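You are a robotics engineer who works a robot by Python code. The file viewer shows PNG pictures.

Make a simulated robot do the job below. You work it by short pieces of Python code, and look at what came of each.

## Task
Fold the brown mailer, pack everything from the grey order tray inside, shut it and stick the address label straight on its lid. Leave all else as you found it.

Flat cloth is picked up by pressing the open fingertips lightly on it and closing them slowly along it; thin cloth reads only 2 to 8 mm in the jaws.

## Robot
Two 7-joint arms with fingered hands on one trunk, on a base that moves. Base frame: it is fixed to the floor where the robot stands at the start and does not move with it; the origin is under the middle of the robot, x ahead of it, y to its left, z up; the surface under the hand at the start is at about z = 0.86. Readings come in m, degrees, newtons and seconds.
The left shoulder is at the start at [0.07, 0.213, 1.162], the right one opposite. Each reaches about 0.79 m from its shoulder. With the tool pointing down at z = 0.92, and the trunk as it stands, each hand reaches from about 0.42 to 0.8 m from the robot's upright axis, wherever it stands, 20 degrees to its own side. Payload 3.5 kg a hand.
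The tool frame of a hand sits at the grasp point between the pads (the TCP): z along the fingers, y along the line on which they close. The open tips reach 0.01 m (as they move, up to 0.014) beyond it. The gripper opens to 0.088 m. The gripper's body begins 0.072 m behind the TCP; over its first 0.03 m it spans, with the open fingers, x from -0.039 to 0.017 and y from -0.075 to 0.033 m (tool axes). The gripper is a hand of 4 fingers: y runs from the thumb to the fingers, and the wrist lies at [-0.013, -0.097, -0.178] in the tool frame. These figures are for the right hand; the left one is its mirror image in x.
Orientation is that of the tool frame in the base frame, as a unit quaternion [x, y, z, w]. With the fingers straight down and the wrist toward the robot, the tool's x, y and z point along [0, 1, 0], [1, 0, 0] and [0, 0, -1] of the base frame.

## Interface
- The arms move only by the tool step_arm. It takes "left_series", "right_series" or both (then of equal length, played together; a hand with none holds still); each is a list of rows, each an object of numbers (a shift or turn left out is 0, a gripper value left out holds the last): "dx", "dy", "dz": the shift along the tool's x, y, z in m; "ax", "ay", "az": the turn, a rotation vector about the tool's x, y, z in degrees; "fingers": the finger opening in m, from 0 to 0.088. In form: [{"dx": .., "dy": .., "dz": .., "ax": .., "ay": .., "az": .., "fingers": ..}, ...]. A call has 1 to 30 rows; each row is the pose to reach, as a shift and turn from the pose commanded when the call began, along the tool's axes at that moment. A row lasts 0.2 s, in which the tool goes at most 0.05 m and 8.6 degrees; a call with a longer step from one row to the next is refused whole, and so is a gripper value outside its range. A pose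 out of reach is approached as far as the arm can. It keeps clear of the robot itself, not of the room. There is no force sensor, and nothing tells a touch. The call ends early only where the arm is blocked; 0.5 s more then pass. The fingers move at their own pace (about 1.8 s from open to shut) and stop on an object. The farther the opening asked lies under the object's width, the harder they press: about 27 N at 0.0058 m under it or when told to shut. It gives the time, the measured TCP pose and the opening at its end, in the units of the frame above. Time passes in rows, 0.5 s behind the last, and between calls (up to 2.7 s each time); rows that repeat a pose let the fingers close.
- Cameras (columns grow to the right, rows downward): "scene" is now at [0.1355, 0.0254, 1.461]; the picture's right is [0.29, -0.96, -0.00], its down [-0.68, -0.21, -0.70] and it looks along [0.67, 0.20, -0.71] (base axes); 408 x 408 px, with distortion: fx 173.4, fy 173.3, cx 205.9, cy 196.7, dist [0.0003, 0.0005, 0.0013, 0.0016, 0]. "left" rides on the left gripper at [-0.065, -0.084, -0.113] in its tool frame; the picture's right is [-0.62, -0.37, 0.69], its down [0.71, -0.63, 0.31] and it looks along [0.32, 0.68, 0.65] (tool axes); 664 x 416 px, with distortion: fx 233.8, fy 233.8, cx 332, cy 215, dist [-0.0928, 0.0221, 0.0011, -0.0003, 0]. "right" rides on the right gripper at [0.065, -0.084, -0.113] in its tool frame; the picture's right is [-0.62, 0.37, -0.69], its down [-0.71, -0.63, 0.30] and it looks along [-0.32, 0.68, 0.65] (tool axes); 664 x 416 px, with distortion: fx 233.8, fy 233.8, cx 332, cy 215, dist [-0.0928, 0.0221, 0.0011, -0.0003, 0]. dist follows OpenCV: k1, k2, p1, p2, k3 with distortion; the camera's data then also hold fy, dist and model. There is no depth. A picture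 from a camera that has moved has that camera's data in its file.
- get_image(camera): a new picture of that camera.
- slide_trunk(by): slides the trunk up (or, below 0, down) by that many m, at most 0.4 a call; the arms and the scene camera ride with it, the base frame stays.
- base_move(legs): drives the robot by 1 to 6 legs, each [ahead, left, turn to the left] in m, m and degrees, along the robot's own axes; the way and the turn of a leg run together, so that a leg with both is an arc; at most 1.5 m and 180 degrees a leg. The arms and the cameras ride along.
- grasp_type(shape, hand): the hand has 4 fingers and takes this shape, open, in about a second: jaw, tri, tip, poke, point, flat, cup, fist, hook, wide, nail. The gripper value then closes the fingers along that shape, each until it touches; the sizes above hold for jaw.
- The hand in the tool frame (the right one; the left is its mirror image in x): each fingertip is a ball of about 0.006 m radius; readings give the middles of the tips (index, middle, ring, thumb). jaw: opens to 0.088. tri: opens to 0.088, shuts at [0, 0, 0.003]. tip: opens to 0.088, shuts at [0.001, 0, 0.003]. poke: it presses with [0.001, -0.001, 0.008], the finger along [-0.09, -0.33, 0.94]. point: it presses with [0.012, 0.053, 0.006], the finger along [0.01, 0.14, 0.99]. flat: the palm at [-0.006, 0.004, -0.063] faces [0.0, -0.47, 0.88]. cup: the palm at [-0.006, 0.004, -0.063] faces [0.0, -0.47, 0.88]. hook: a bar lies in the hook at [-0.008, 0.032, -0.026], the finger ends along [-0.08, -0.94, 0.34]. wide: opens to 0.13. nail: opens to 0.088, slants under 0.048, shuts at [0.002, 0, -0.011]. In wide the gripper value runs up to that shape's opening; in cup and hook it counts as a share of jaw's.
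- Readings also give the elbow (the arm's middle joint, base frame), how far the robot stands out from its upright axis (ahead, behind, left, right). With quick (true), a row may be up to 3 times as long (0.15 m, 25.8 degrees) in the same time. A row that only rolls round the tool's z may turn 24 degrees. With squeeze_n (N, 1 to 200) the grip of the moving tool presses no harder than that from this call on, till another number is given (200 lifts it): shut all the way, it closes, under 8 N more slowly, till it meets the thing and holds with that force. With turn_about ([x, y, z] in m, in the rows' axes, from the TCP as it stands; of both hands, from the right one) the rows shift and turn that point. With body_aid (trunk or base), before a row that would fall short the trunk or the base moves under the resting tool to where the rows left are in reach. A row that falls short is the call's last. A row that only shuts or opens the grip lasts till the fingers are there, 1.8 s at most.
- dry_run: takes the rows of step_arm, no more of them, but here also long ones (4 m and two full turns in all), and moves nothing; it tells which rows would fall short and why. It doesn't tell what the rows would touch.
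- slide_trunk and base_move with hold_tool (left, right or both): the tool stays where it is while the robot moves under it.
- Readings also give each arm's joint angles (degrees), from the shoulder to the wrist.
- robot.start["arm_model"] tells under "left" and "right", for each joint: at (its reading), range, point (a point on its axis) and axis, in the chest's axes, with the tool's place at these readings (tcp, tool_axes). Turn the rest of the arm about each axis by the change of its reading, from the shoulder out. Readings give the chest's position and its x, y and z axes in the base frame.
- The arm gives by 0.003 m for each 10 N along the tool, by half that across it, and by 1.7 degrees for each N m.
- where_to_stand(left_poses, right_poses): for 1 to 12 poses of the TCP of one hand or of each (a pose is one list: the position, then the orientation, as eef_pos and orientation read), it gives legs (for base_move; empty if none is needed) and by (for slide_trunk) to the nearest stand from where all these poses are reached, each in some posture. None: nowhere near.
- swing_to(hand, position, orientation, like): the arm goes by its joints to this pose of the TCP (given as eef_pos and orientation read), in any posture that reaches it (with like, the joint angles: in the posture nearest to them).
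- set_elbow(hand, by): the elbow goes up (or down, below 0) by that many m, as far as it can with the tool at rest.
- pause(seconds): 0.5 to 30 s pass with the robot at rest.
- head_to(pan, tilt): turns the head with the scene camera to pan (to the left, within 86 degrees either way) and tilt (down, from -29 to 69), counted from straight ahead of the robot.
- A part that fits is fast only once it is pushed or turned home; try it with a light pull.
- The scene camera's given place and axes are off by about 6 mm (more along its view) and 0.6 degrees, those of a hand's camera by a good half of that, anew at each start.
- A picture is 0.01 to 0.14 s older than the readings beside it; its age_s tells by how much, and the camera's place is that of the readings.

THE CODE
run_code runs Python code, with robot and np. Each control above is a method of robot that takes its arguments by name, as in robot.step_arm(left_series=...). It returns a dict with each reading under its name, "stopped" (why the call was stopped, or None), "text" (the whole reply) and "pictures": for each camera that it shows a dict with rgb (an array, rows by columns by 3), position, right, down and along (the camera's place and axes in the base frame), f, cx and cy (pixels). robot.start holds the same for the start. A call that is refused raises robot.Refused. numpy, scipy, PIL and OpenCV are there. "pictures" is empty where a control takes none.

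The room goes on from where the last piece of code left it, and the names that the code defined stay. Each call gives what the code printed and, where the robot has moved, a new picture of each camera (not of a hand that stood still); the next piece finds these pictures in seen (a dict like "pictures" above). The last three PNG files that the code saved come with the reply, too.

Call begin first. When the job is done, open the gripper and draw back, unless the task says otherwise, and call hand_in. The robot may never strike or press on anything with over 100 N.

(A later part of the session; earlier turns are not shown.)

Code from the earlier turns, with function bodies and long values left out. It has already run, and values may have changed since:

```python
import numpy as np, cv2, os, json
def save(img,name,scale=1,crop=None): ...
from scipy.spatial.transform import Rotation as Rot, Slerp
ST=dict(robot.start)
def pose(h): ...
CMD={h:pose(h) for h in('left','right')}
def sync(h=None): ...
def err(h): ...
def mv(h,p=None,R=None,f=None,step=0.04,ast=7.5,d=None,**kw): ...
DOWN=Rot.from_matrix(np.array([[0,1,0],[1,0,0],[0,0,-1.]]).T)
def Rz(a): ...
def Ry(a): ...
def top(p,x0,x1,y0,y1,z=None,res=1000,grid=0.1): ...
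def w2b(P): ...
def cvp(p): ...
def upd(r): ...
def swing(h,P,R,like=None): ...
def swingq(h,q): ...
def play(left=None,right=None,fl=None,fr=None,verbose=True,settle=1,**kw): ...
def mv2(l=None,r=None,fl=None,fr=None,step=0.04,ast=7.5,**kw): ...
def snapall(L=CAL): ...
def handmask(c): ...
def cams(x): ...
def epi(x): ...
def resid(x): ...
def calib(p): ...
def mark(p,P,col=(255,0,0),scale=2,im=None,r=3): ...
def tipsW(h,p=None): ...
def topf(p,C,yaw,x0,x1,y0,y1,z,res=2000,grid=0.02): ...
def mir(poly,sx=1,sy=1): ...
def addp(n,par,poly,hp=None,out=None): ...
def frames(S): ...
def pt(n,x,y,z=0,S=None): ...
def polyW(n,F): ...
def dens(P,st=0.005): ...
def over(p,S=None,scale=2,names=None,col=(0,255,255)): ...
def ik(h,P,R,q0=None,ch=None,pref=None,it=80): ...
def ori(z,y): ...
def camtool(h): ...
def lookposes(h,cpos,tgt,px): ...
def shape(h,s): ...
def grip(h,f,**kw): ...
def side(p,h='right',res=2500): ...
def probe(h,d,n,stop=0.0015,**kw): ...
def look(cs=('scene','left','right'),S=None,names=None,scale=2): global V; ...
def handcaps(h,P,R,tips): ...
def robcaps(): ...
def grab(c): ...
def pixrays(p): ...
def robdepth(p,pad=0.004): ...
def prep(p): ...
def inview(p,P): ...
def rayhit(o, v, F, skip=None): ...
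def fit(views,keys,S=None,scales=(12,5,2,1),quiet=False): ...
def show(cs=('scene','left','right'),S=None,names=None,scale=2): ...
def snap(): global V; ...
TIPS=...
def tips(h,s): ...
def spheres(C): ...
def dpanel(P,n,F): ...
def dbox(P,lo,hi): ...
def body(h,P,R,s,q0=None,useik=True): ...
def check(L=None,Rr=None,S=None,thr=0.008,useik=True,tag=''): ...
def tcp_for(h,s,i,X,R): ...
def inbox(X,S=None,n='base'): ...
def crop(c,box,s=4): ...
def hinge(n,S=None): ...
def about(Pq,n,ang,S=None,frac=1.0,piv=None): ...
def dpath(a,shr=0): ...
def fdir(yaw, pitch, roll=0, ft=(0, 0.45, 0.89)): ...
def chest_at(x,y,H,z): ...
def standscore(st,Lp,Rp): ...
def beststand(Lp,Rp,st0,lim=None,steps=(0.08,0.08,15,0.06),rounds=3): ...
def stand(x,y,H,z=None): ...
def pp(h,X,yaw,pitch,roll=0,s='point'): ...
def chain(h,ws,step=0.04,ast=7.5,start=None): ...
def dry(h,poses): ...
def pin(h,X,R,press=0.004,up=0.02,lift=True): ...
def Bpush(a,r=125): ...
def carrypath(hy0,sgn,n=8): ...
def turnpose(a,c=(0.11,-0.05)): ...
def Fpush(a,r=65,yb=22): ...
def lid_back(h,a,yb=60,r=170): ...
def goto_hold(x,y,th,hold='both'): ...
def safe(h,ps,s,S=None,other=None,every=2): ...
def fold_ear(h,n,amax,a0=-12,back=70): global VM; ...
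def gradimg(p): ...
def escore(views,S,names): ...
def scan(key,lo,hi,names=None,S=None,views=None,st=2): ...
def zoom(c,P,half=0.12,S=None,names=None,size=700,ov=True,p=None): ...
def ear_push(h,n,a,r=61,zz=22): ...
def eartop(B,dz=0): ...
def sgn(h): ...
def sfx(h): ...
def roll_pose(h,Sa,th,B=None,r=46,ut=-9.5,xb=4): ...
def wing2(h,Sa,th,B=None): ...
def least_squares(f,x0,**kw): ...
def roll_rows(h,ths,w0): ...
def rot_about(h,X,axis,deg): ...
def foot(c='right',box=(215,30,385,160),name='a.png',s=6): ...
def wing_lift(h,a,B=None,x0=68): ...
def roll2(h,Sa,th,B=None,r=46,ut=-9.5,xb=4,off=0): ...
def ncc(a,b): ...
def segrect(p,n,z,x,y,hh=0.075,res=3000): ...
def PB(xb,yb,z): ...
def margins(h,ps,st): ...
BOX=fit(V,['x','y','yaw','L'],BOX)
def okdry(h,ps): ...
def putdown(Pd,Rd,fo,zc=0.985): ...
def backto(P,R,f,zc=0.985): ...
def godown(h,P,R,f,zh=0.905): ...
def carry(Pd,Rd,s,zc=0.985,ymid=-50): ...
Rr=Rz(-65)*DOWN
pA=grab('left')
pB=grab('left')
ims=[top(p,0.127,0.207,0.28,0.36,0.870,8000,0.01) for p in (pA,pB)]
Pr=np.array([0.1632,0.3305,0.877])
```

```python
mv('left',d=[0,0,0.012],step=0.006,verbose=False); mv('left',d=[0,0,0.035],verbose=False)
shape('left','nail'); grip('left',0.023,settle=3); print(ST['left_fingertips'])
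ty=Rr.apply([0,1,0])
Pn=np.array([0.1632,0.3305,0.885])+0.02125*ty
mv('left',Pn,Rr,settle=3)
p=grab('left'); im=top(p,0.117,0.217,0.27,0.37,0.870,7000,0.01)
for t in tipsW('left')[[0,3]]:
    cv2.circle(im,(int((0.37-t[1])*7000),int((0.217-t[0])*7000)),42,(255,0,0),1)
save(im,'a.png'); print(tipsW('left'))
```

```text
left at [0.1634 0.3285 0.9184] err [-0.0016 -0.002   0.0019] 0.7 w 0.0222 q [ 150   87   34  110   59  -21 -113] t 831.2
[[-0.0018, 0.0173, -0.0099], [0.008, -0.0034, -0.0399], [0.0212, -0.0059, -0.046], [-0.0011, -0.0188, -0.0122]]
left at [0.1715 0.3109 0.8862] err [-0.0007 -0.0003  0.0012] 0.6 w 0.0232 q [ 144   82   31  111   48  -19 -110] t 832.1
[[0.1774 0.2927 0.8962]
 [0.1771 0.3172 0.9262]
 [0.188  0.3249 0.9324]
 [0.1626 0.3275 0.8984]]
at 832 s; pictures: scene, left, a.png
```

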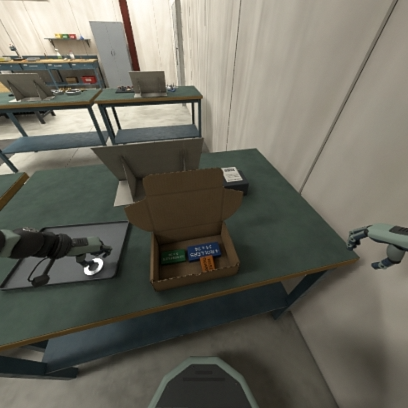

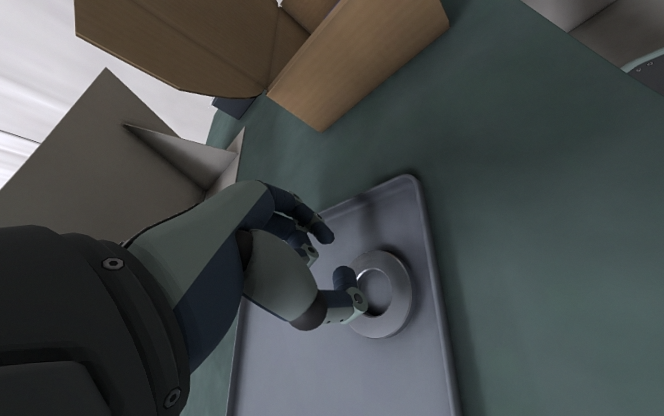

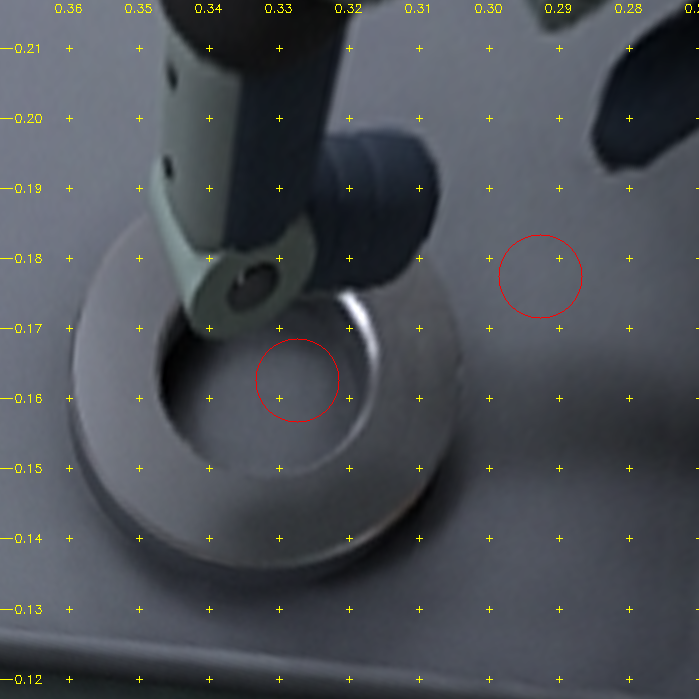

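```python
mv('left',Pn+[0.002,0.002,-0.018],Rr,step=0.006,settle=2)
for i in range(9):
    mv('left',d=[0,0,-0.0015],verbose=False,settle=2)
    print(CMD['left'][0][2].round(4),err('left')[0],tipsW('left')[[0,3],2])
    if err('left')[0][2]>0.0026: break
V=snap(); save(zoom('left',pose('left')[0],0.05,BOX,ov=False),'a.png')
```

```text
left at [0.1728 0.3136 0.8658] err [-0.0013  0.0003 -0.0012] 0.6 w 0.0232 q [ 140   81   29  110   44  -18 -111] t 833.4
0.8655 [-0.0017 -0.001   0.0007] [0.8762 0.8784]
0.864 [-0.0007 -0.0013  0.0012] [0.8752 0.8774]
0.8625 [-0.0019 -0.0017  0.0017] [0.8742 0.8764]
0.861 [-0.0007 -0.0006  0.0015] [0.8725 0.873 ]
0.8595 [-0.0012 -0.0006  0.0029] [0.8723 0.8728]
at 837 s; pictures: scene, left, a.png
```

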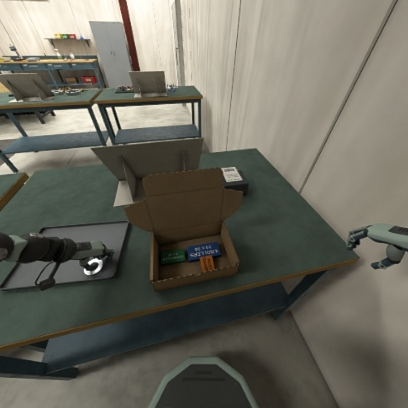

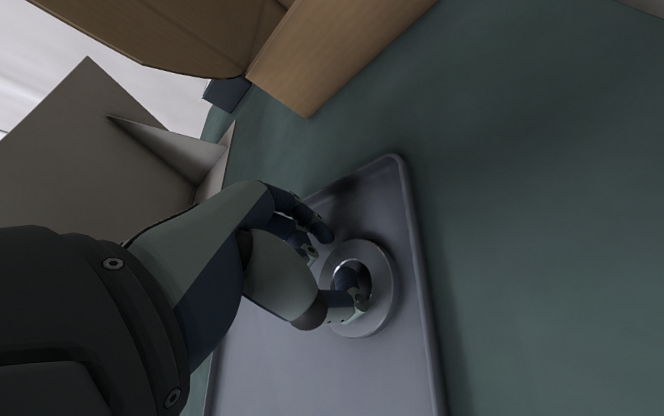

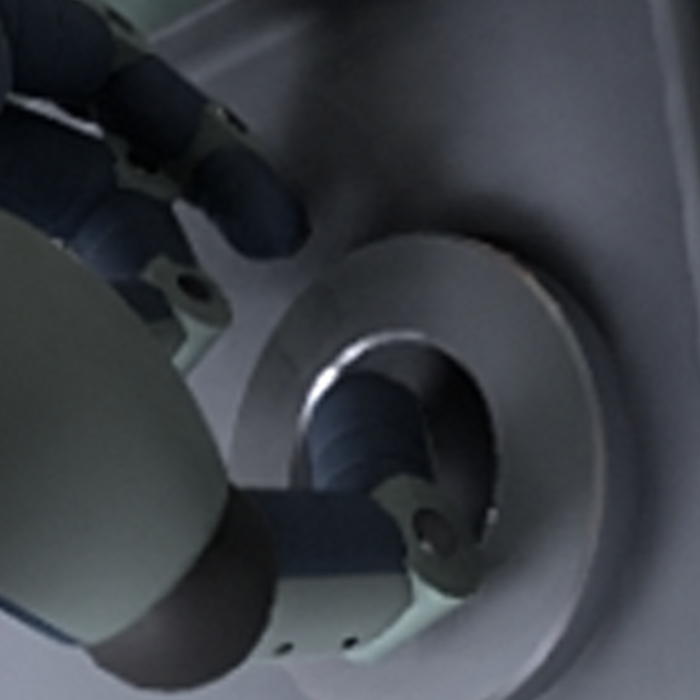

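```python
grip('left',0.0,settle=4,squeeze_n=7); print(ST['left_fingertips'])
V=snap(); save(zoom('left',pose('left')[0],0.05,BOX,ov=False),'a.png')
mv('left',d=[0,0,0.012],step=0.004,settle=2); print(ST['left_fingertips'])
V=snap(); save(zoom('left',pose('left')[0],0.05,BOX,ov=False),'b.png')
```

```text
left at [0.1729 0.3132 0.8613] err [-0.0013 -0.0001  0.0018] 0.5 w 0.0075 q [ 139   81   29  110   42  -18 -112] t 839.1
[[-0.0034, 0.0082, -0.009], [0.0064, -0.0031, -0.048], [0.0214, -0.0064, -0.0531], [-0.002, -0.0129, -0.0115]]
left at [0.1734 0.3129 0.8725] err [-0.0008 -0.0003  0.001 ] 0.5 w 0.0066 q [ 142   82   30  110   45  -18 -111] t 840.2
[[-0.0034, 0.0082, -0.009], [0.0067, -0.0018, -0.0493], [0.0219, -0.0037, -0.0555], [-0.002, -0.0128, -0.01]]
at 840 s; pictures: scene, left, a.png, b.png
```

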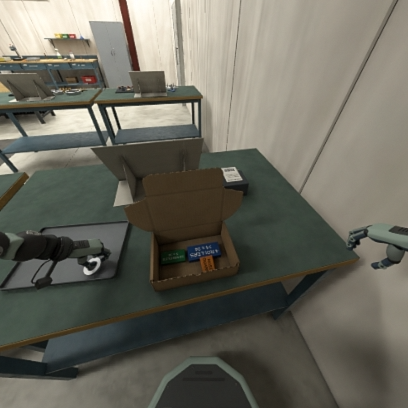

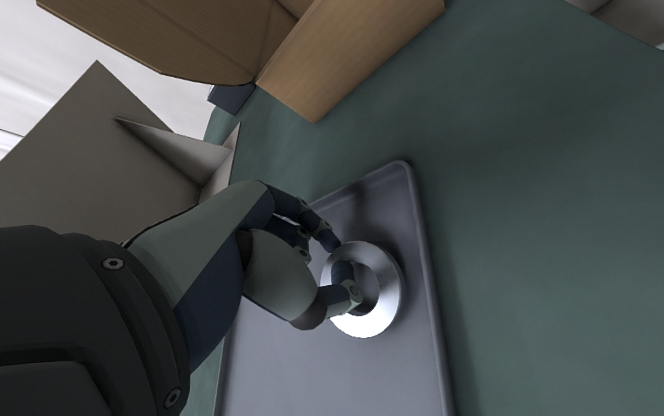

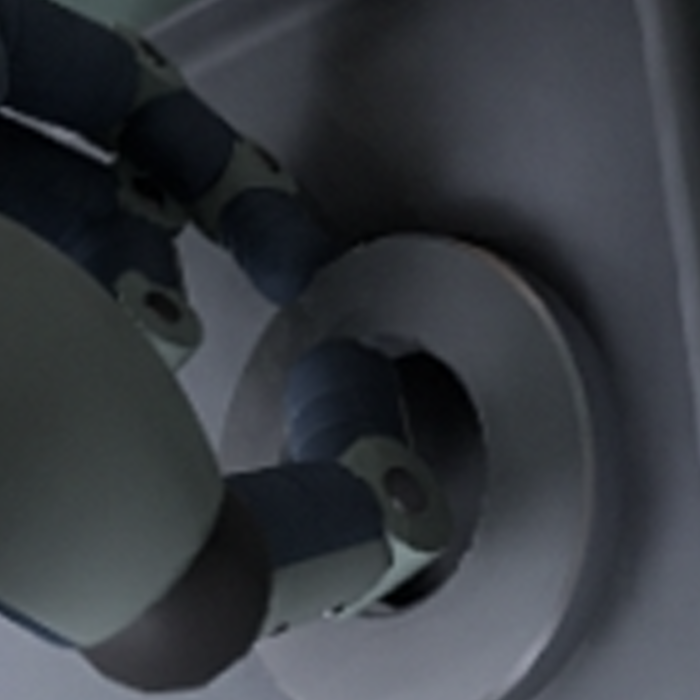

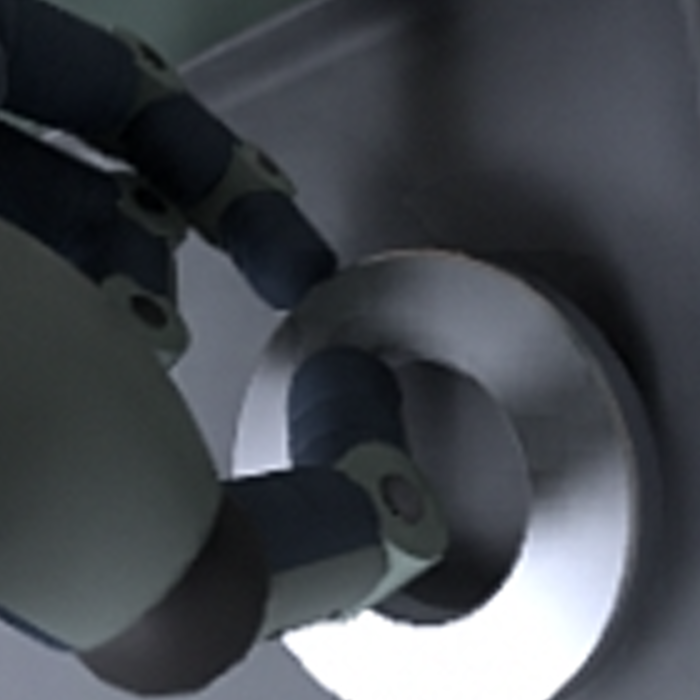

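```python
mv('left',d=[0,0,-0.013],step=0.004,settle=2); print(ST['left_fingertips'])
grip('left',0.0,settle=3,squeeze_n=18); print(ST['left_fingertips'])
V=snap(); save(zoom('left',pose('left')[0],0.05,BOX,ov=False),'a.png')
mv('left',d=[0,0,0.011],step=0.003,settle=2); print(ST['left_fingertips'])
V=snap(); save(zoom('left',pose('left')[0],0.05,BOX,ov=False),'b.png')
```

```text
left at [0.173  0.3108 0.862 ] err [-0.0012 -0.0025  0.0035] 0.6 w 0.0078 q [ 140   81   29  110   42  -18 -112] t 841.6
[[-0.0034, 0.0082, -0.009], [0.0067, -0.0018, -0.0493], [0.0219, -0.0037, -0.0555], [-0.0022, -0.0132, -0.0129]]
left at [0.1732 0.3134 0.8625] err [-0.001   0.0002  0.004 ] 0.6 w 0.0074 q [ 140   81   29  110   42  -18 -112] t 842.5
[[-0.0042, 0.0083, -0.0104], [0.0069, -0.0018, -0.0501], [0.0219, -0.0037, -0.0555], [-0.0022, -0.0132, -0.0129]]
left at [0.1723 0.3142 0.8708] err [-0.0019  0.0009  0.0013] 0.5 w 0.006 q [ 142   82   29  110   45  -18 -111] t 843.8
[[-0.0042, 0.0083, -0.0104], [0.0069, -0.0018, -0.0501], [0.0219, -0.0037, -0.0555], [-0.0021, -0.0126, -0.0107]]
at 844 s; pictures: scene, a.png, b.png
```

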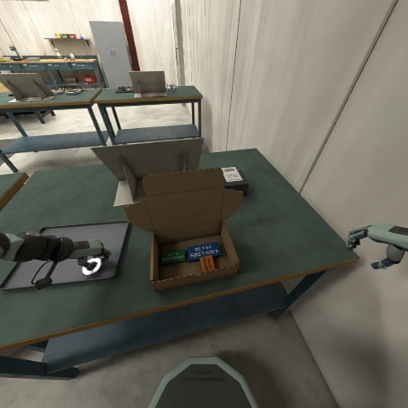

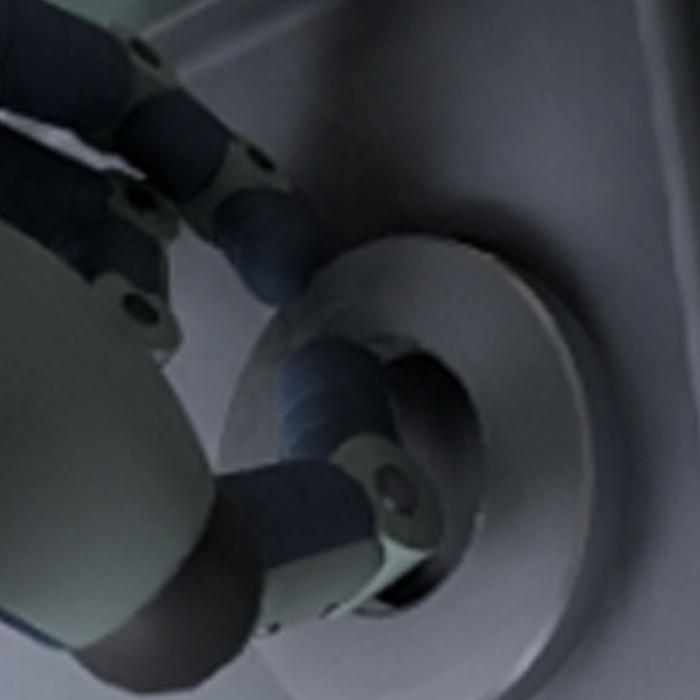

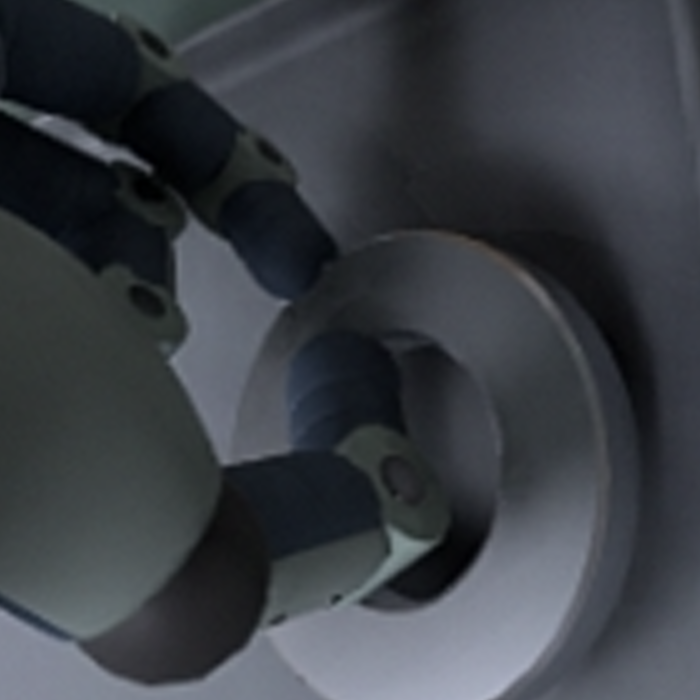

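```python
mv('left',d=[0,0,0.012],step=0.004,settle=2); print(ST['left_fingertips'])
V=snap(); a=zoom('left',pose('left')[0],0.05,BOX,ov=False,size=600)
r=upd(robot.pause(seconds=6)); print(ST['left_gripper_width'],ST['left_fingertips'])
V=snap(); b=zoom('left',pose('left')[0],0.05,BOX,ov=False,size=600)
save(np.hstack([a,b]),'a.png')
save(zoom('scene',pose('left')[0],0.08,BOX,ov=False),'b.png')
```

```text
left at [0.1724 0.3131 0.8828] err [-0.0018 -0.0001  0.0013] 0.6 w 0.0056 q [ 144   82   30  110   47  -19 -111] t 844.9
[[-0.0042, 0.0083, -0.0104], [0.0069, -0.0018, -0.0501], [0.0219, -0.0037, -0.0555], [-0.0021, -0.0126, -0.0107]]
0.0045 [[-0.0031, 0.0082, -0.0104], [0.0069, -0.0018, -0.0501], [0.0219, -0.0037, -0.0555], [-0.0022, -0.0125, -0.0105]]
at 851 s; pictures: scene, left, a.png, b.png
```

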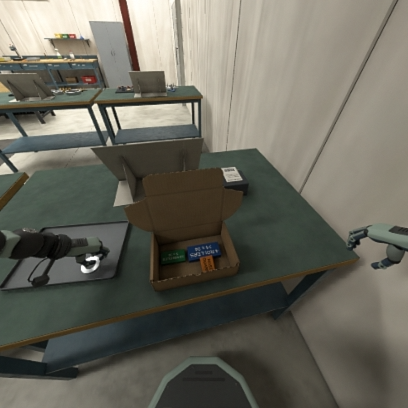

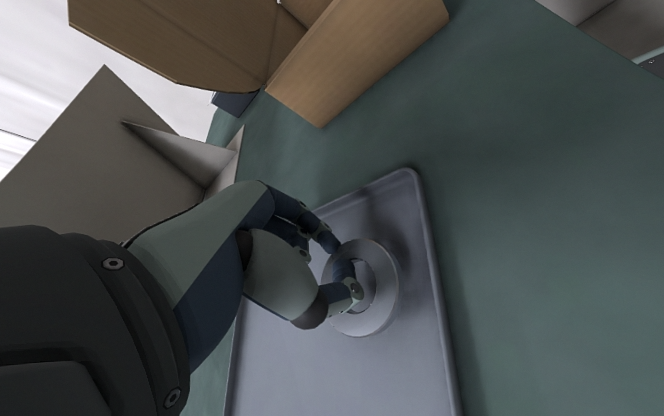

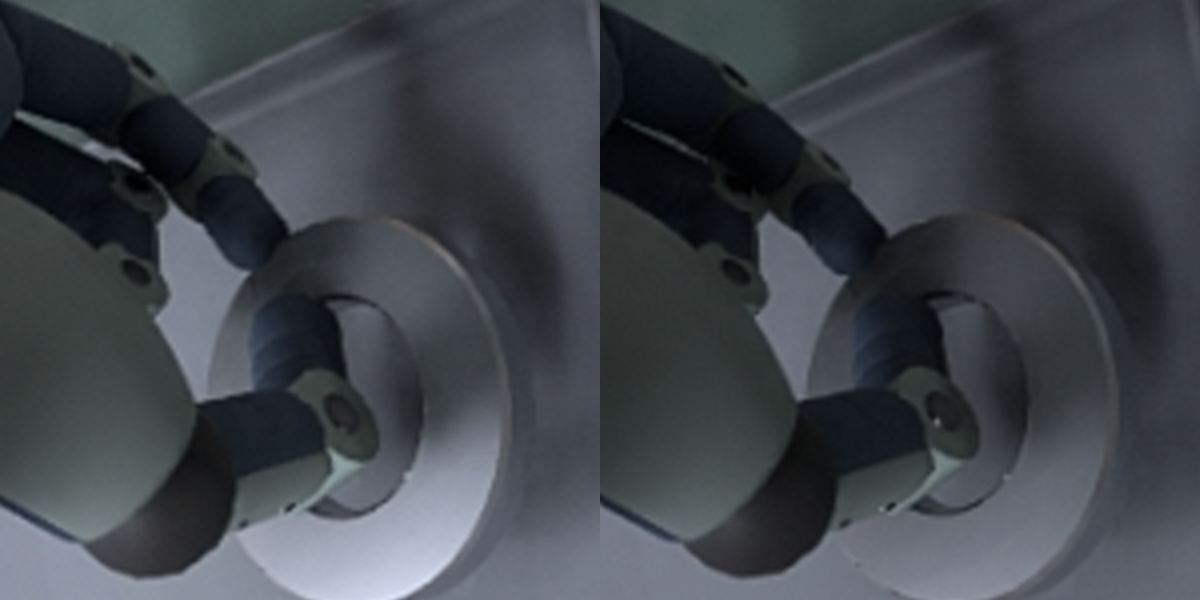

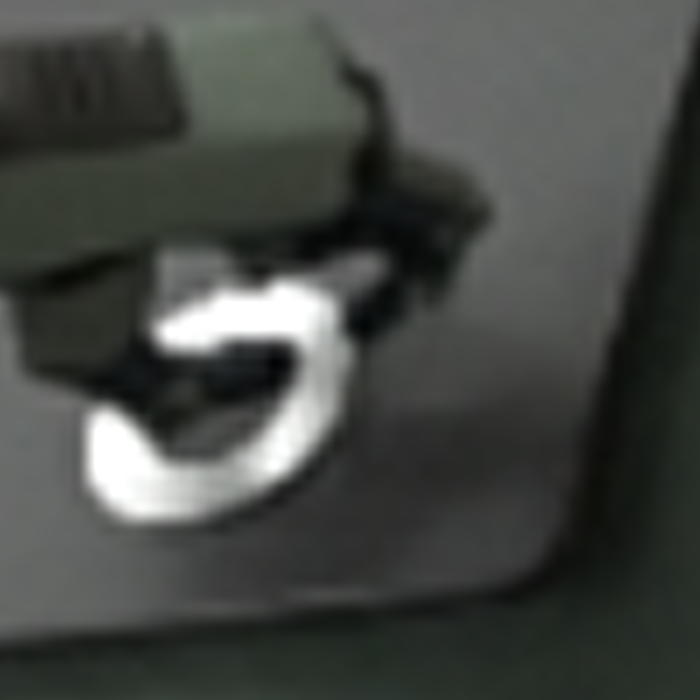

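```python
Rd=Rz(BOX['yaw']-180-84)*DOWN; Pd=np.array([0.092,0.054,0.872])
P,R=CMD['left']
ps=chain('left',[([P[0]-0.003,P[1]-0.003,0.895],R)],step=0.006)
ps+=chain('left',[([0.16,0.275,0.94],R),([0.14,0.21,0.965],Rz(-70)*DOWN),([0.10,0.075,0.965],Rd),([Pd[0],Pd[1],0.945],Rd),(Pd+[0,0,0.012],Rd)],step=0.017,start=ps[-1])
safe('left',ps,'nail',every=4)
if okdry('left',ps):
    r=play(left=ps,settle=2); print(ST['left_fingertips'])
    V=snap(); save(top(V['left'],0.02,0.18,-0.04,0.14,pose('left')[0][2]+0.008,3500,0.02),'a.png')
```

```text
[0.1732 0.3122 0.886 ] L i2-tray:14 t2-tray:13
[0.1656 0.2926 0.9175] L 
[0.152 0.249 0.95 ] L 
[0.1356 0.195  0.965 ] L 
[0.1178 0.135  0.965 ] L 
[0.1   0.075 0.965] L 
[0.092  0.054  0.9145] L 
[0.092 0.054 0.884] L 
every row is in reach
left at [0.0894 0.0535 0.8849] err [-0.0026 -0.0005  0.0009] 0.3 w 0.0044 q [121  40  48 126  23  -1 -80] t 857.0
[[-0.0031, 0.0082, -0.0104], [0.0069, -0.0018, -0.0501], [0.0219, -0.0037, -0.0555], [-0.0019, -0.0124, -0.0109]]
at 857 s; pictures: scene, left, a.png
```

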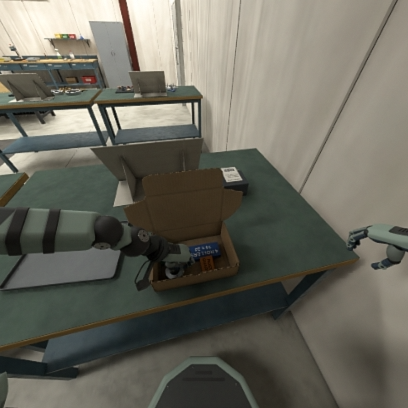

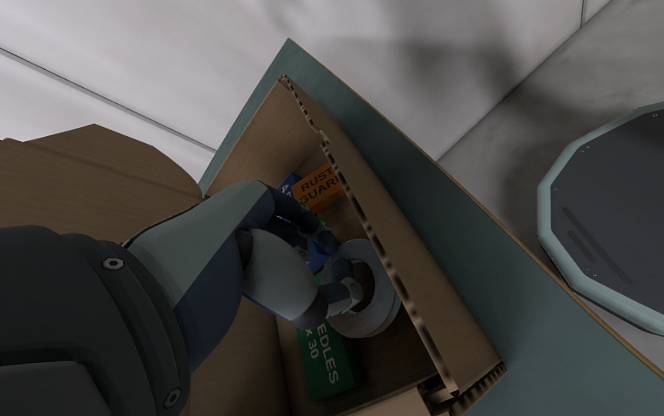

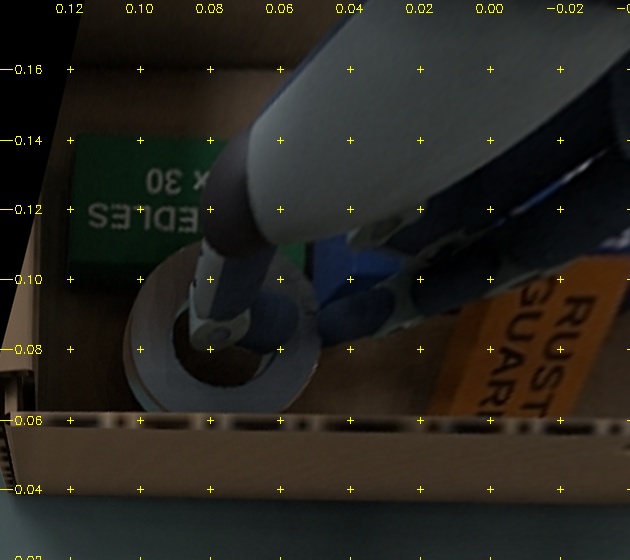

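```python
mv('left',[Pd[0]+0.001,Pd[1],0.8605],Rd,step=0.004,settle=2)
grip('left',0.022,settle=3)
mv('left',d=[0,0,0.016],step=0.005,verbose=False)
V=snap(); save(V['left']['rgb'],'a.png',1.5)
mv('left',[0.085,0.05,0.985],Rd,step=0.025)
mv('left',[0.10,0.0,0.99],Rz(-30)*DOWN,settle=3)
V=snap(); BOX=fit(V,['x','y','yaw','L'],BOX); save(top(V['left'],0.02,0.24,-0.14,0.16,0.876,3000,0.02),'b.png')
```

```text
left at [0.0903 0.0539 0.8625] err [-0.0027 -0.0001  0.002 ] 0.4 w 0.0043 q [118  39  46 124  21   1 -82] t 858.8
left at [0.0901 0.0543 0.8611] err [-0.0029  0.0003  0.0006] 0.5 w 0.0225 q [118  39  46 124  21   1 -82] t 861.3
left at [0.0812 0.0506 0.9857] err [-0.0038  0.0006  0.0007] 0.3 w 0.0225 q [137  42  54 127  30 -15 -68] t 864.0
left at [0.0962 0.0012 0.9898] err [-0.0038  0.0012 -0.0002] 0.4 w 0.0225 q [143  14  60 129  50   6   4] t 866.3
fit {'x': 0.1242, 'y': 0.0108, 'yaw': 179.1, 'L': -1.0} med 0.49 n 883
at 866 s; pictures: scene, left, a.png, b.png
```

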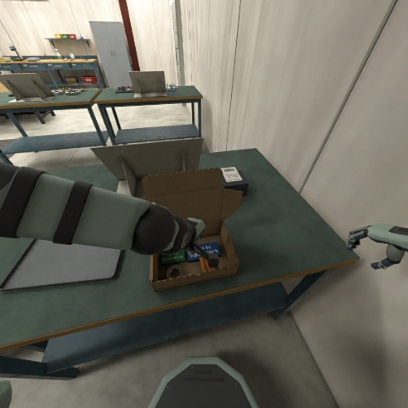

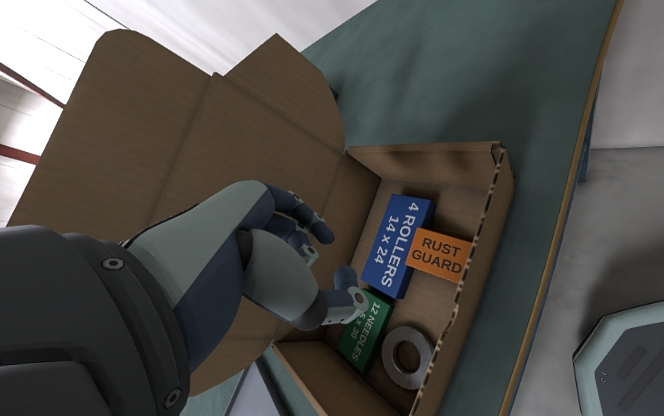

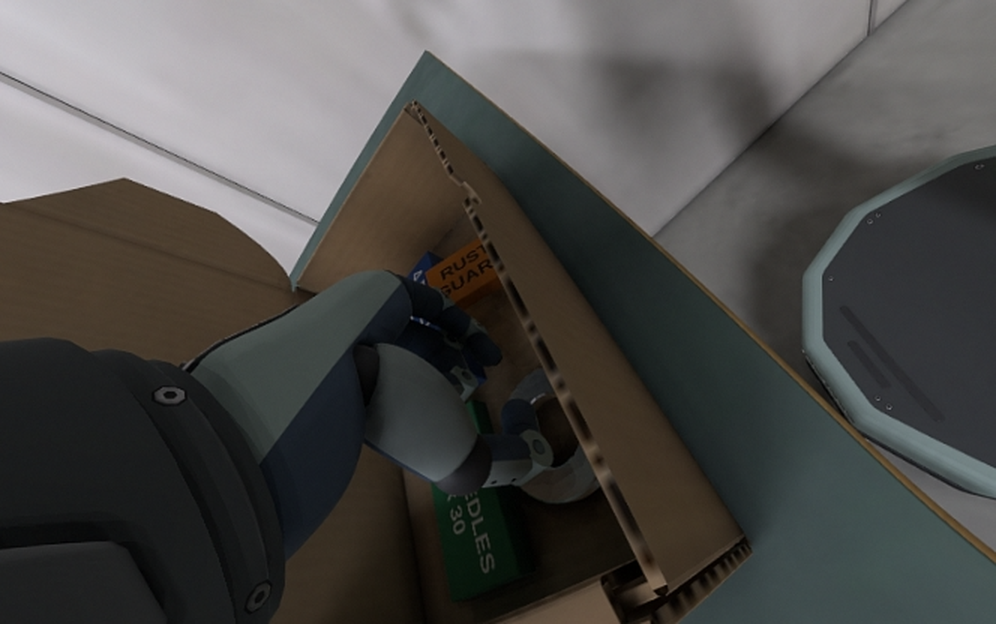

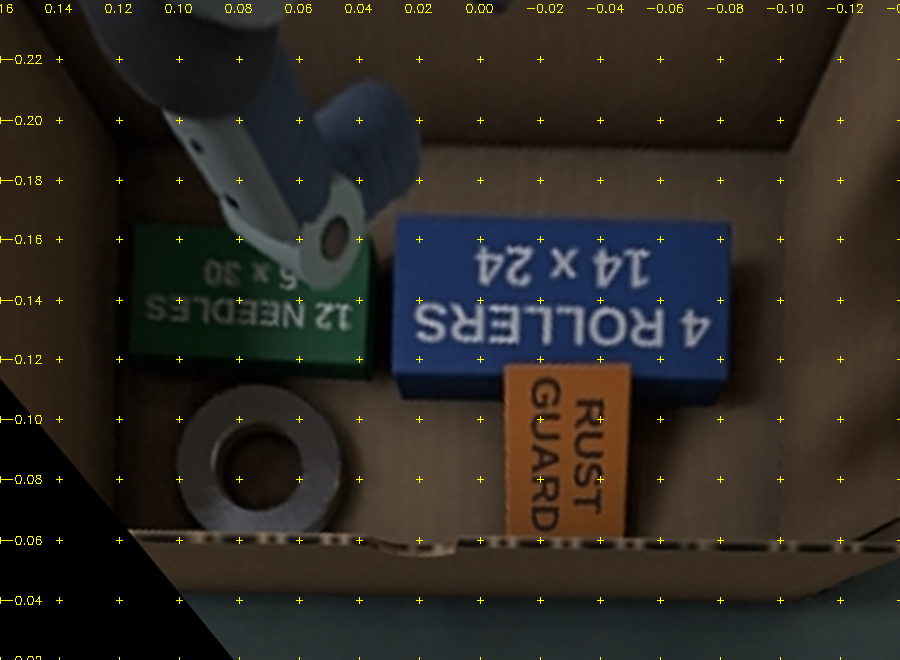

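```python
shape('left','tip'); grip('left',0.066,settle=2)
g=segrect(V['left'],'blue',0.882,0.14,-0.028); print(g)
Rk=Rz(-2)*Ry(-5)*DOWN; Pk=np.array([g[0],0.010,0.8765])
for d in [0,0.012]: check((Pk+[d,0,0],Rk,0.066 if d==0 else 0.058),None,BOX)
ps=chain('left',[(Pk+[-0.005,0,0.09],Rk),(Pk+[0,0,0.03],Rk)],step=0.03)
if okdry('left',ps+[(Pk,Rk)]):
    play(left=ps,settle=3); e=err('left')[0]
    V=snap(); p=V['left']; im=top(p,0.06,0.22,-0.09,0.09,0.882,3500,0.02)
    for t in tipsW('left')[[0,3]]: cv2.circle(im,(int((0.09-t[1])*3500),int((0.22-t[0])*3500)),21,(255,0,0),1)
    save(im,'a.png')
```

```text
left at [0.0961 0.0007 0.9898] err [-0.0039  0.0007 -0.0002] 0.5 w 0.0642 q [143  14  60 129  50   6   4] t 868.3
[  0.137   -0.0263  50.7312 107.9294  -0.7957]
 L q[126, -6, 50, 119, 63, 20, 40]  m17 t2-base:2 t2-table:4
 L q[125, -5, 49, 117, 62, 20, 37]  m18 t2-base:2 r1-B:6 r2-B:7 t2-table:4
every row is in reach
left at [0.1329 0.0087 0.9059] err [-0.0041 -0.0013 -0.0006] 0.4 w 0.0641 q [132  -6  52 121  62  15  41] t 870.6
at 871 s; pictures: scene, left, a.png
```

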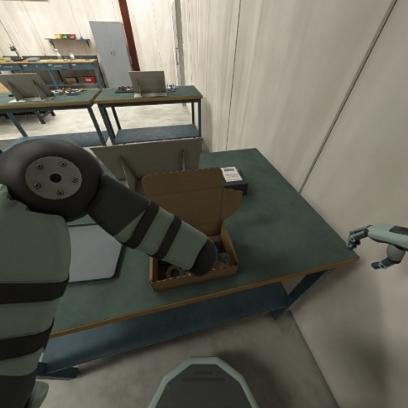

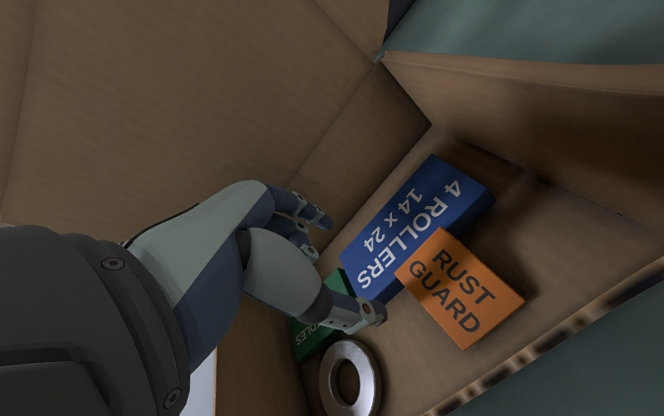

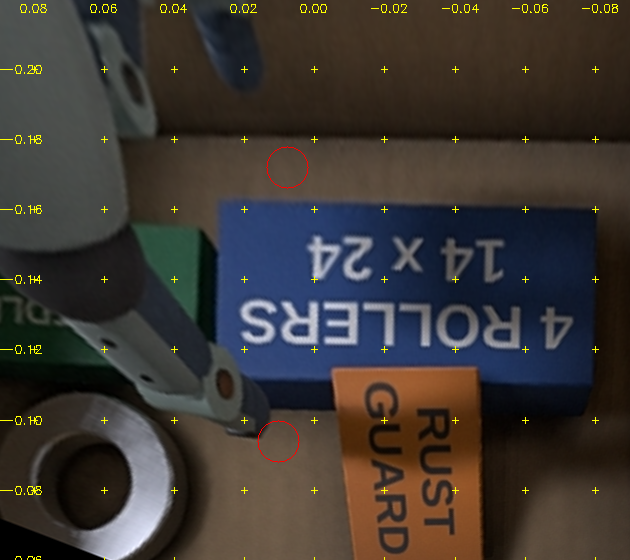

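```python
mv('left',Pk+[0.004,0.002,0.001],Rk,step=0.012,settle=2)
grip('left',0.0,settle=3,squeeze_n=12)
mv('left',d=[0.011,0,0],step=0.003,settle=2)
grip('left',0.058,settle=2,squeeze_n=200)
mv('left',d=[-0.002,0,0.03],step=0.015,verbose=False)
mv('left',[0.11,0.01,0.99],Rz(-30)*DOWN,settle=3)
V=snap(); BOX=fit(V,['x','y','yaw','L'],BOX); save(top(V['left'],0.02,0.24,-0.14,0.16,0.876,3000,0.02),'a.png')
```

```text
left at [0.1368 0.0117 0.8773] err [-0.0043 -0.0003 -0.0002] 0.4 w 0.0641 q [128  -8  48 120  61  19  42] t 871.9
left at [0.1368 0.0116 0.8775] err [-0.0042 -0.0004  0.    ] 0.3 w 0.0461 q [128  -8  48 120  61  19  42] t 873.9
left at [0.1479 0.0117 0.8773] err [-0.0041 -0.0003 -0.0002] 0.3 w 0.0459 q [127  -7  47 118  60  19  39] t 875.2
left at [0.1479 0.0117 0.8776] err [-0.0041 -0.0003  0.0001] 0.4 w 0.0591 q [127  -7  47 118  60  19  39] t 876.8
left at [0.107  0.0102 0.9895] err [-0.003   0.0002 -0.0005] 0.5 w 0.0592 q [144  15  57 128  48   6   2] t 879.6
fit {'x': 0.1241, 'y': 0.0109, 'yaw': 179.1, 'L': -0.7} med 0.42 n 894
at 880 s; pictures: scene, left, a.png
```

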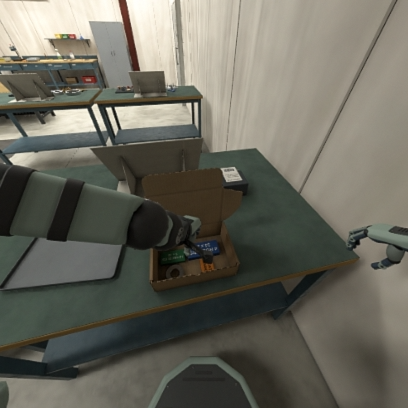

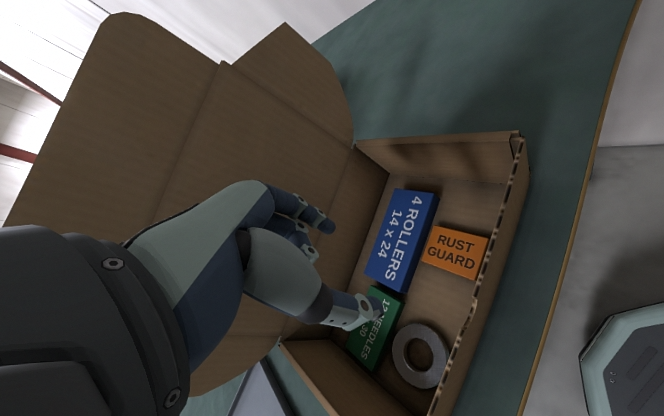

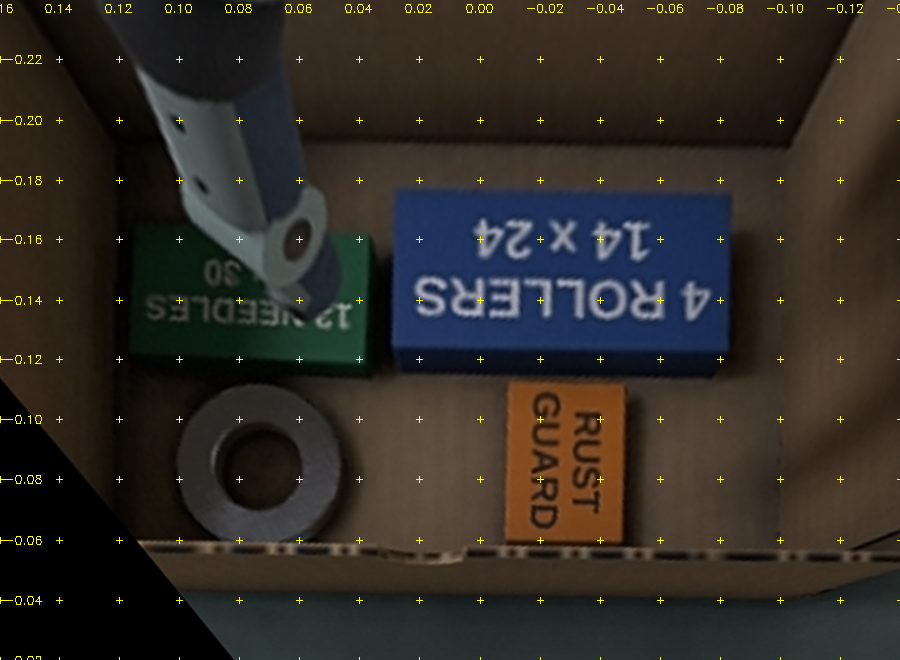

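```python
TIPS['tri']=[[0.007,0.02,0.003],[-0.008,0.02,0.003],[-0.021,-0.006,-0.047],[0,-0.02,0.003]]
TIPS['tric']=[[0.007,0.0075,0.003],[-0.008,0.0075,0.003],[-0.021,-0.006,-0.047],[0,-0.0075,0.003]]
def t_pose(th,psi,B=None,r=55,yb=30,back=0):
    B=B or BOX; S=dict(B,T=th); X=pt('T',-(310+r),yb,0,S)
    R=Rz(B['yaw']-180)*Ry(-(B['B']+B['L']+psi-90))*DOWN
    return X-R.apply([0,0,0.003+back]),R,S
def d_pose(h,phi,psi,a=None,p=55,B=None,s=108,d=50,back=0):
    B=B or BOX; k=sfx(h); sg=sgn(h); S=dict(B,Dp=phi,Dm=phi)
    if a is not None: S['L']=180-a-B['B']
    X=pt('D'+k,-(154.5+s),sg*(113.5+d),0,S); Rf=frames(dict(S,Dp=psi,Dm=psi))['D'+k][0]
    z=-np.cos(np.radians(p))*sg*Rf[:,1]+np.sin(np.radians(p))*Rf[:,0]; y=-Rf[:,2]
    R=Rot.from_matrix(np.c_[np.cross(y,z),y,z])
    return X-R.apply([0,0,0.003+back]),R,S
Tp=[t_pose(0,0,back=0.05)[:2]]+[t_pose(*a)[:2] for a in [(0,0),(30,30),(60,58),(100,86)]]+[t_pose(60,60,back=0.05)[:2]]
for st in [(-0.5,0.15,0,1.2),(-0.55,0.15,0,1.2),(-0.5,0.15,0,1.26),(-0.55,0.05,10,1.2),(-0.5,0.02,0,1.2),(-0.55,0.02,0,1.2),(-0.45,0.02,0,1.2),(-0.5,0.02,0,1.12),(-0.5,0.2,-10,1.15)]:
    print('T',st,margins('right',Tp,st))
BT=dict(BOX,T=56)
for p in [40,55]:
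    seq=[(0,0,None),(35,35,None),(70,62,None),(92,70,None),(92,70,70),(92,70,55)]
    for st in [(-0.5,0.012,0,1.12),(-0.45,0.012,0,1.12),(-0.45,0.012,0,1.2),(-0.4,0.012,0,1.2)]:
        print('D',p,st,margins('right',[d_pose('right',0,0,None,p,BT,back=0.05)[:2]]+[d_pose('right',*a,p,BT)[:2] for a in seq],st))
    for a in seq:
        l=d_pose('left',*a,p,BT); r_=d_pose('right',*a,p,BT); check((l[0],l[1],'tric'),(r_[0],r_[1],'tric'),l[2],useik=False,tag=str(a))
```

```text
T (-0.5, 0.15, 0, 1.2) [-7, 20, 36, 39, 13, 28]
T (-0.55, 0.15, 0, 1.2) [-114, -83, -146, -359, -138, -473]
T (-0.5, 0.15, 0, 1.26) [20, 21, 25, 25, 11, 30]
T (-0.55, 0.05, 10, 1.2) [-59, -27, -184, -376, -167, -466]
T (-0.5, 0.02, 0, 1.2) [-53, -20, -178, -374, -168, -798]
T (-0.55, 0.02, 0, 1.2) [-151, -120, -85, -242, -81, -595]
T (-0.45, 0.02, 0, 1.2) [7, 9, 20, 11, -211, 2]
T (-0.5, 0.02, 0, 1.12) [-110, -65, -127, -387, -266, -463]
T (-0.5, 0.2, -10, 1.15) [-117, -77, -140, -412, -213, -536]
D 40 (-0.5, 0.012, 0, 1.12) [37, 45, 34, 26, 21, 10, -54]
D 40 (-0.45, 0.012, 0, 1.12) [43, 44, 27, 26, 21, 3, -123]
D 40 (-0.45, 0.012, 0, 1.2) [51, 54, 39, 29, 19, 0, -168]
D 40 (-0.4, 0.012, 0, 1.2) [40, 45, 28, 25, 16, -63, -244]
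(0, 0, None) L i2-Dm:-2 m2-Dm:-2 t2-Dm:-0 | R i2-Dp:-2 m2-Dp:-2 t2-Dp:-0 | hh i2-i2:304
(35, 35, None) L i2-Dm:-2 m2-Dm:-2 t2-Dm:-1 | R i2-Dp:-2 m2-Dp:-2 t2-Dp:-1 | hh cam-cam:251
(70, 62, None) L i2-Dm:-3 m2-Dm:-1 t2-Dm:-1 | R i2-Dp:-3 m2-Dp:-1 t2-Dp:-1 | hh cam-cam:107
(92, 70, None) L i2-Dm:-4 m2-Dm:-1 t2-Dm:-1 | R i2-Dp:-4 m2-Dp:-1 t2-Dp:-1 | hh cam-cam:45
(92, 70, 70) L i2-Dm:-4 m2-Dm:-1 t2-Dm:-1 | R i2-Dp:-4 m2-Dp:-1 t2-Dp:-1 | hh cam-cam:45
(92, 70, 55) L i2-Dm:-4 m2-Dm:-1 t2-Dm:-1 | R i2-Dp:-4 m2-Dp:-1 t2-Dp:-1 | hh cam-cam:45
D 55 (-0.5, 0.012, 0, 1.12) [37, 41, 33, 20, 15, 14, 2]
D 55 (-0.45, 0.012, 0, 1.12) [36, 39, 25, 22, 17, 11, -19]
D 55 (-0.45, 0.012, 0, 1.2) [43, 46, 35, 23, 18, 7, -68]
D 55 (-0.4, 0.012, 0, 1.2) [33, 38, 28, 23, 18, 1, -133]
(0, 0, None) L i2-Dm:-2 m2-Dm:-2 t2-Dm:-0 | R i2-Dp:-2 m2-Dp:-2 t2-Dp:-0 | hh i2-i2:302
(35, 35, None) L i2-Dm:-2 m2-Dm:-2 t2-Dm:-1 | R i2-Dp:-2 m2-Dp:-2 t2-Dp:-1 | hh cam-cam:190
(70, 62, None) L i2-Dm:-3 m2-Dm:-1 t2-Dm:-1 | R i2-Dp:-3 m2-Dp:-1 t2-Dp:-1 | hh cam-cam:73
(92, 70, None) L i2-Dm:-5 m2-Dm:-0 t2-Dm:-1 | R i2-Dp:-5 m2-Dp:-0 t2-Dp:-1 | hh cam-cam:20
(92, 70, 70) L i2-Dm:-5 m2-Dm:-0 t2-Dm:-1 | R i2-Dp:-5 m2-Dp:-0 t2-Dp:-1 | hh cam-cam:20
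(92, 70, 55) L i2-Dm:-5 m2-Dm:-0 t2-Dm:-1 | R i2-Dp:-5 m2-Dp:-0 t2-Dp:-1 | hh cam-cam:20
at 880 s; pictures: none, as the robot has not moved
```

```python
ps=chain('left',[([0.11,0.12,1.0],Rz(-55)*DOWN),([0.10,0.33,1.05],Rz(-60)*Ry(-15)*DOWN),([0.0,0.33,1.05],Rz(-45)*Ry(-25)*DOWN)])
safe('left',ps,0.06,every=4)
if okdry('left',ps): play(left=ps)
shape('left','tri'); shape('right','tri')
mv('right',[-0.02,-0.26,1.10],Rz(15)*DOWN)
r=goto_hold(-0.49,0.15,0); sync()
print(CMD['left'][0],CMD['right'][0])
r=upd(robot.slide_trunk(by=float(1.26-ST['chest position'][2]),hold_tool='left')); sync(); print(ST['chest position'],CMD['left'][0],CMD['right'][0])
V=snap(); BOX=fit(V,['x','y','yaw','L','T'],BOX); show(['scene','left','right'],BOX)
```

```text
[0.11   0.0375 0.9925] L 
[0.1083 0.155  1.0083] L 
[0.1017 0.295  1.0417] L 
[-0.    0.33  1.05] L 
[-0.    0.33  1.05] L 
left hand would fall short: row 13 (row 13: joint 4, 5 at its end (1 is at the shoulder); short by 0.023 m and 4.0 degrees; the last pose is in reach with the trunk moved by -0.1 m; with body_aid the robot looks for a place from which the rows are in reach)
right at [-0.0215 -0.261   1.101 ] err [-0.0015 -0.001   0.001 ] 0.1 w 0.0807 q [169 -20 -60 133 -69 -27 -35] t 883.1
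base [np.float64(-0.4847), np.float64(0.1508), -0.7] None [] [0.656, 0.265, 0.277, 0.5] 889.5
[0.106  0.0062 0.9904] [-0.0216 -0.2637  1.0995]
[-0.483   0.1465  1.2575] [0.1067 0.0057 0.9885] [-0.0234 -0.2638  1.2381]
fit {'x': 0.1238, 'y': 0.0107, 'yaw': 179.1, 'L': 1.1, 'T': -7.6} med 0.43 n 1042
at 893 s; pictures: scene, right, left, a.png, b.png, c.png
```

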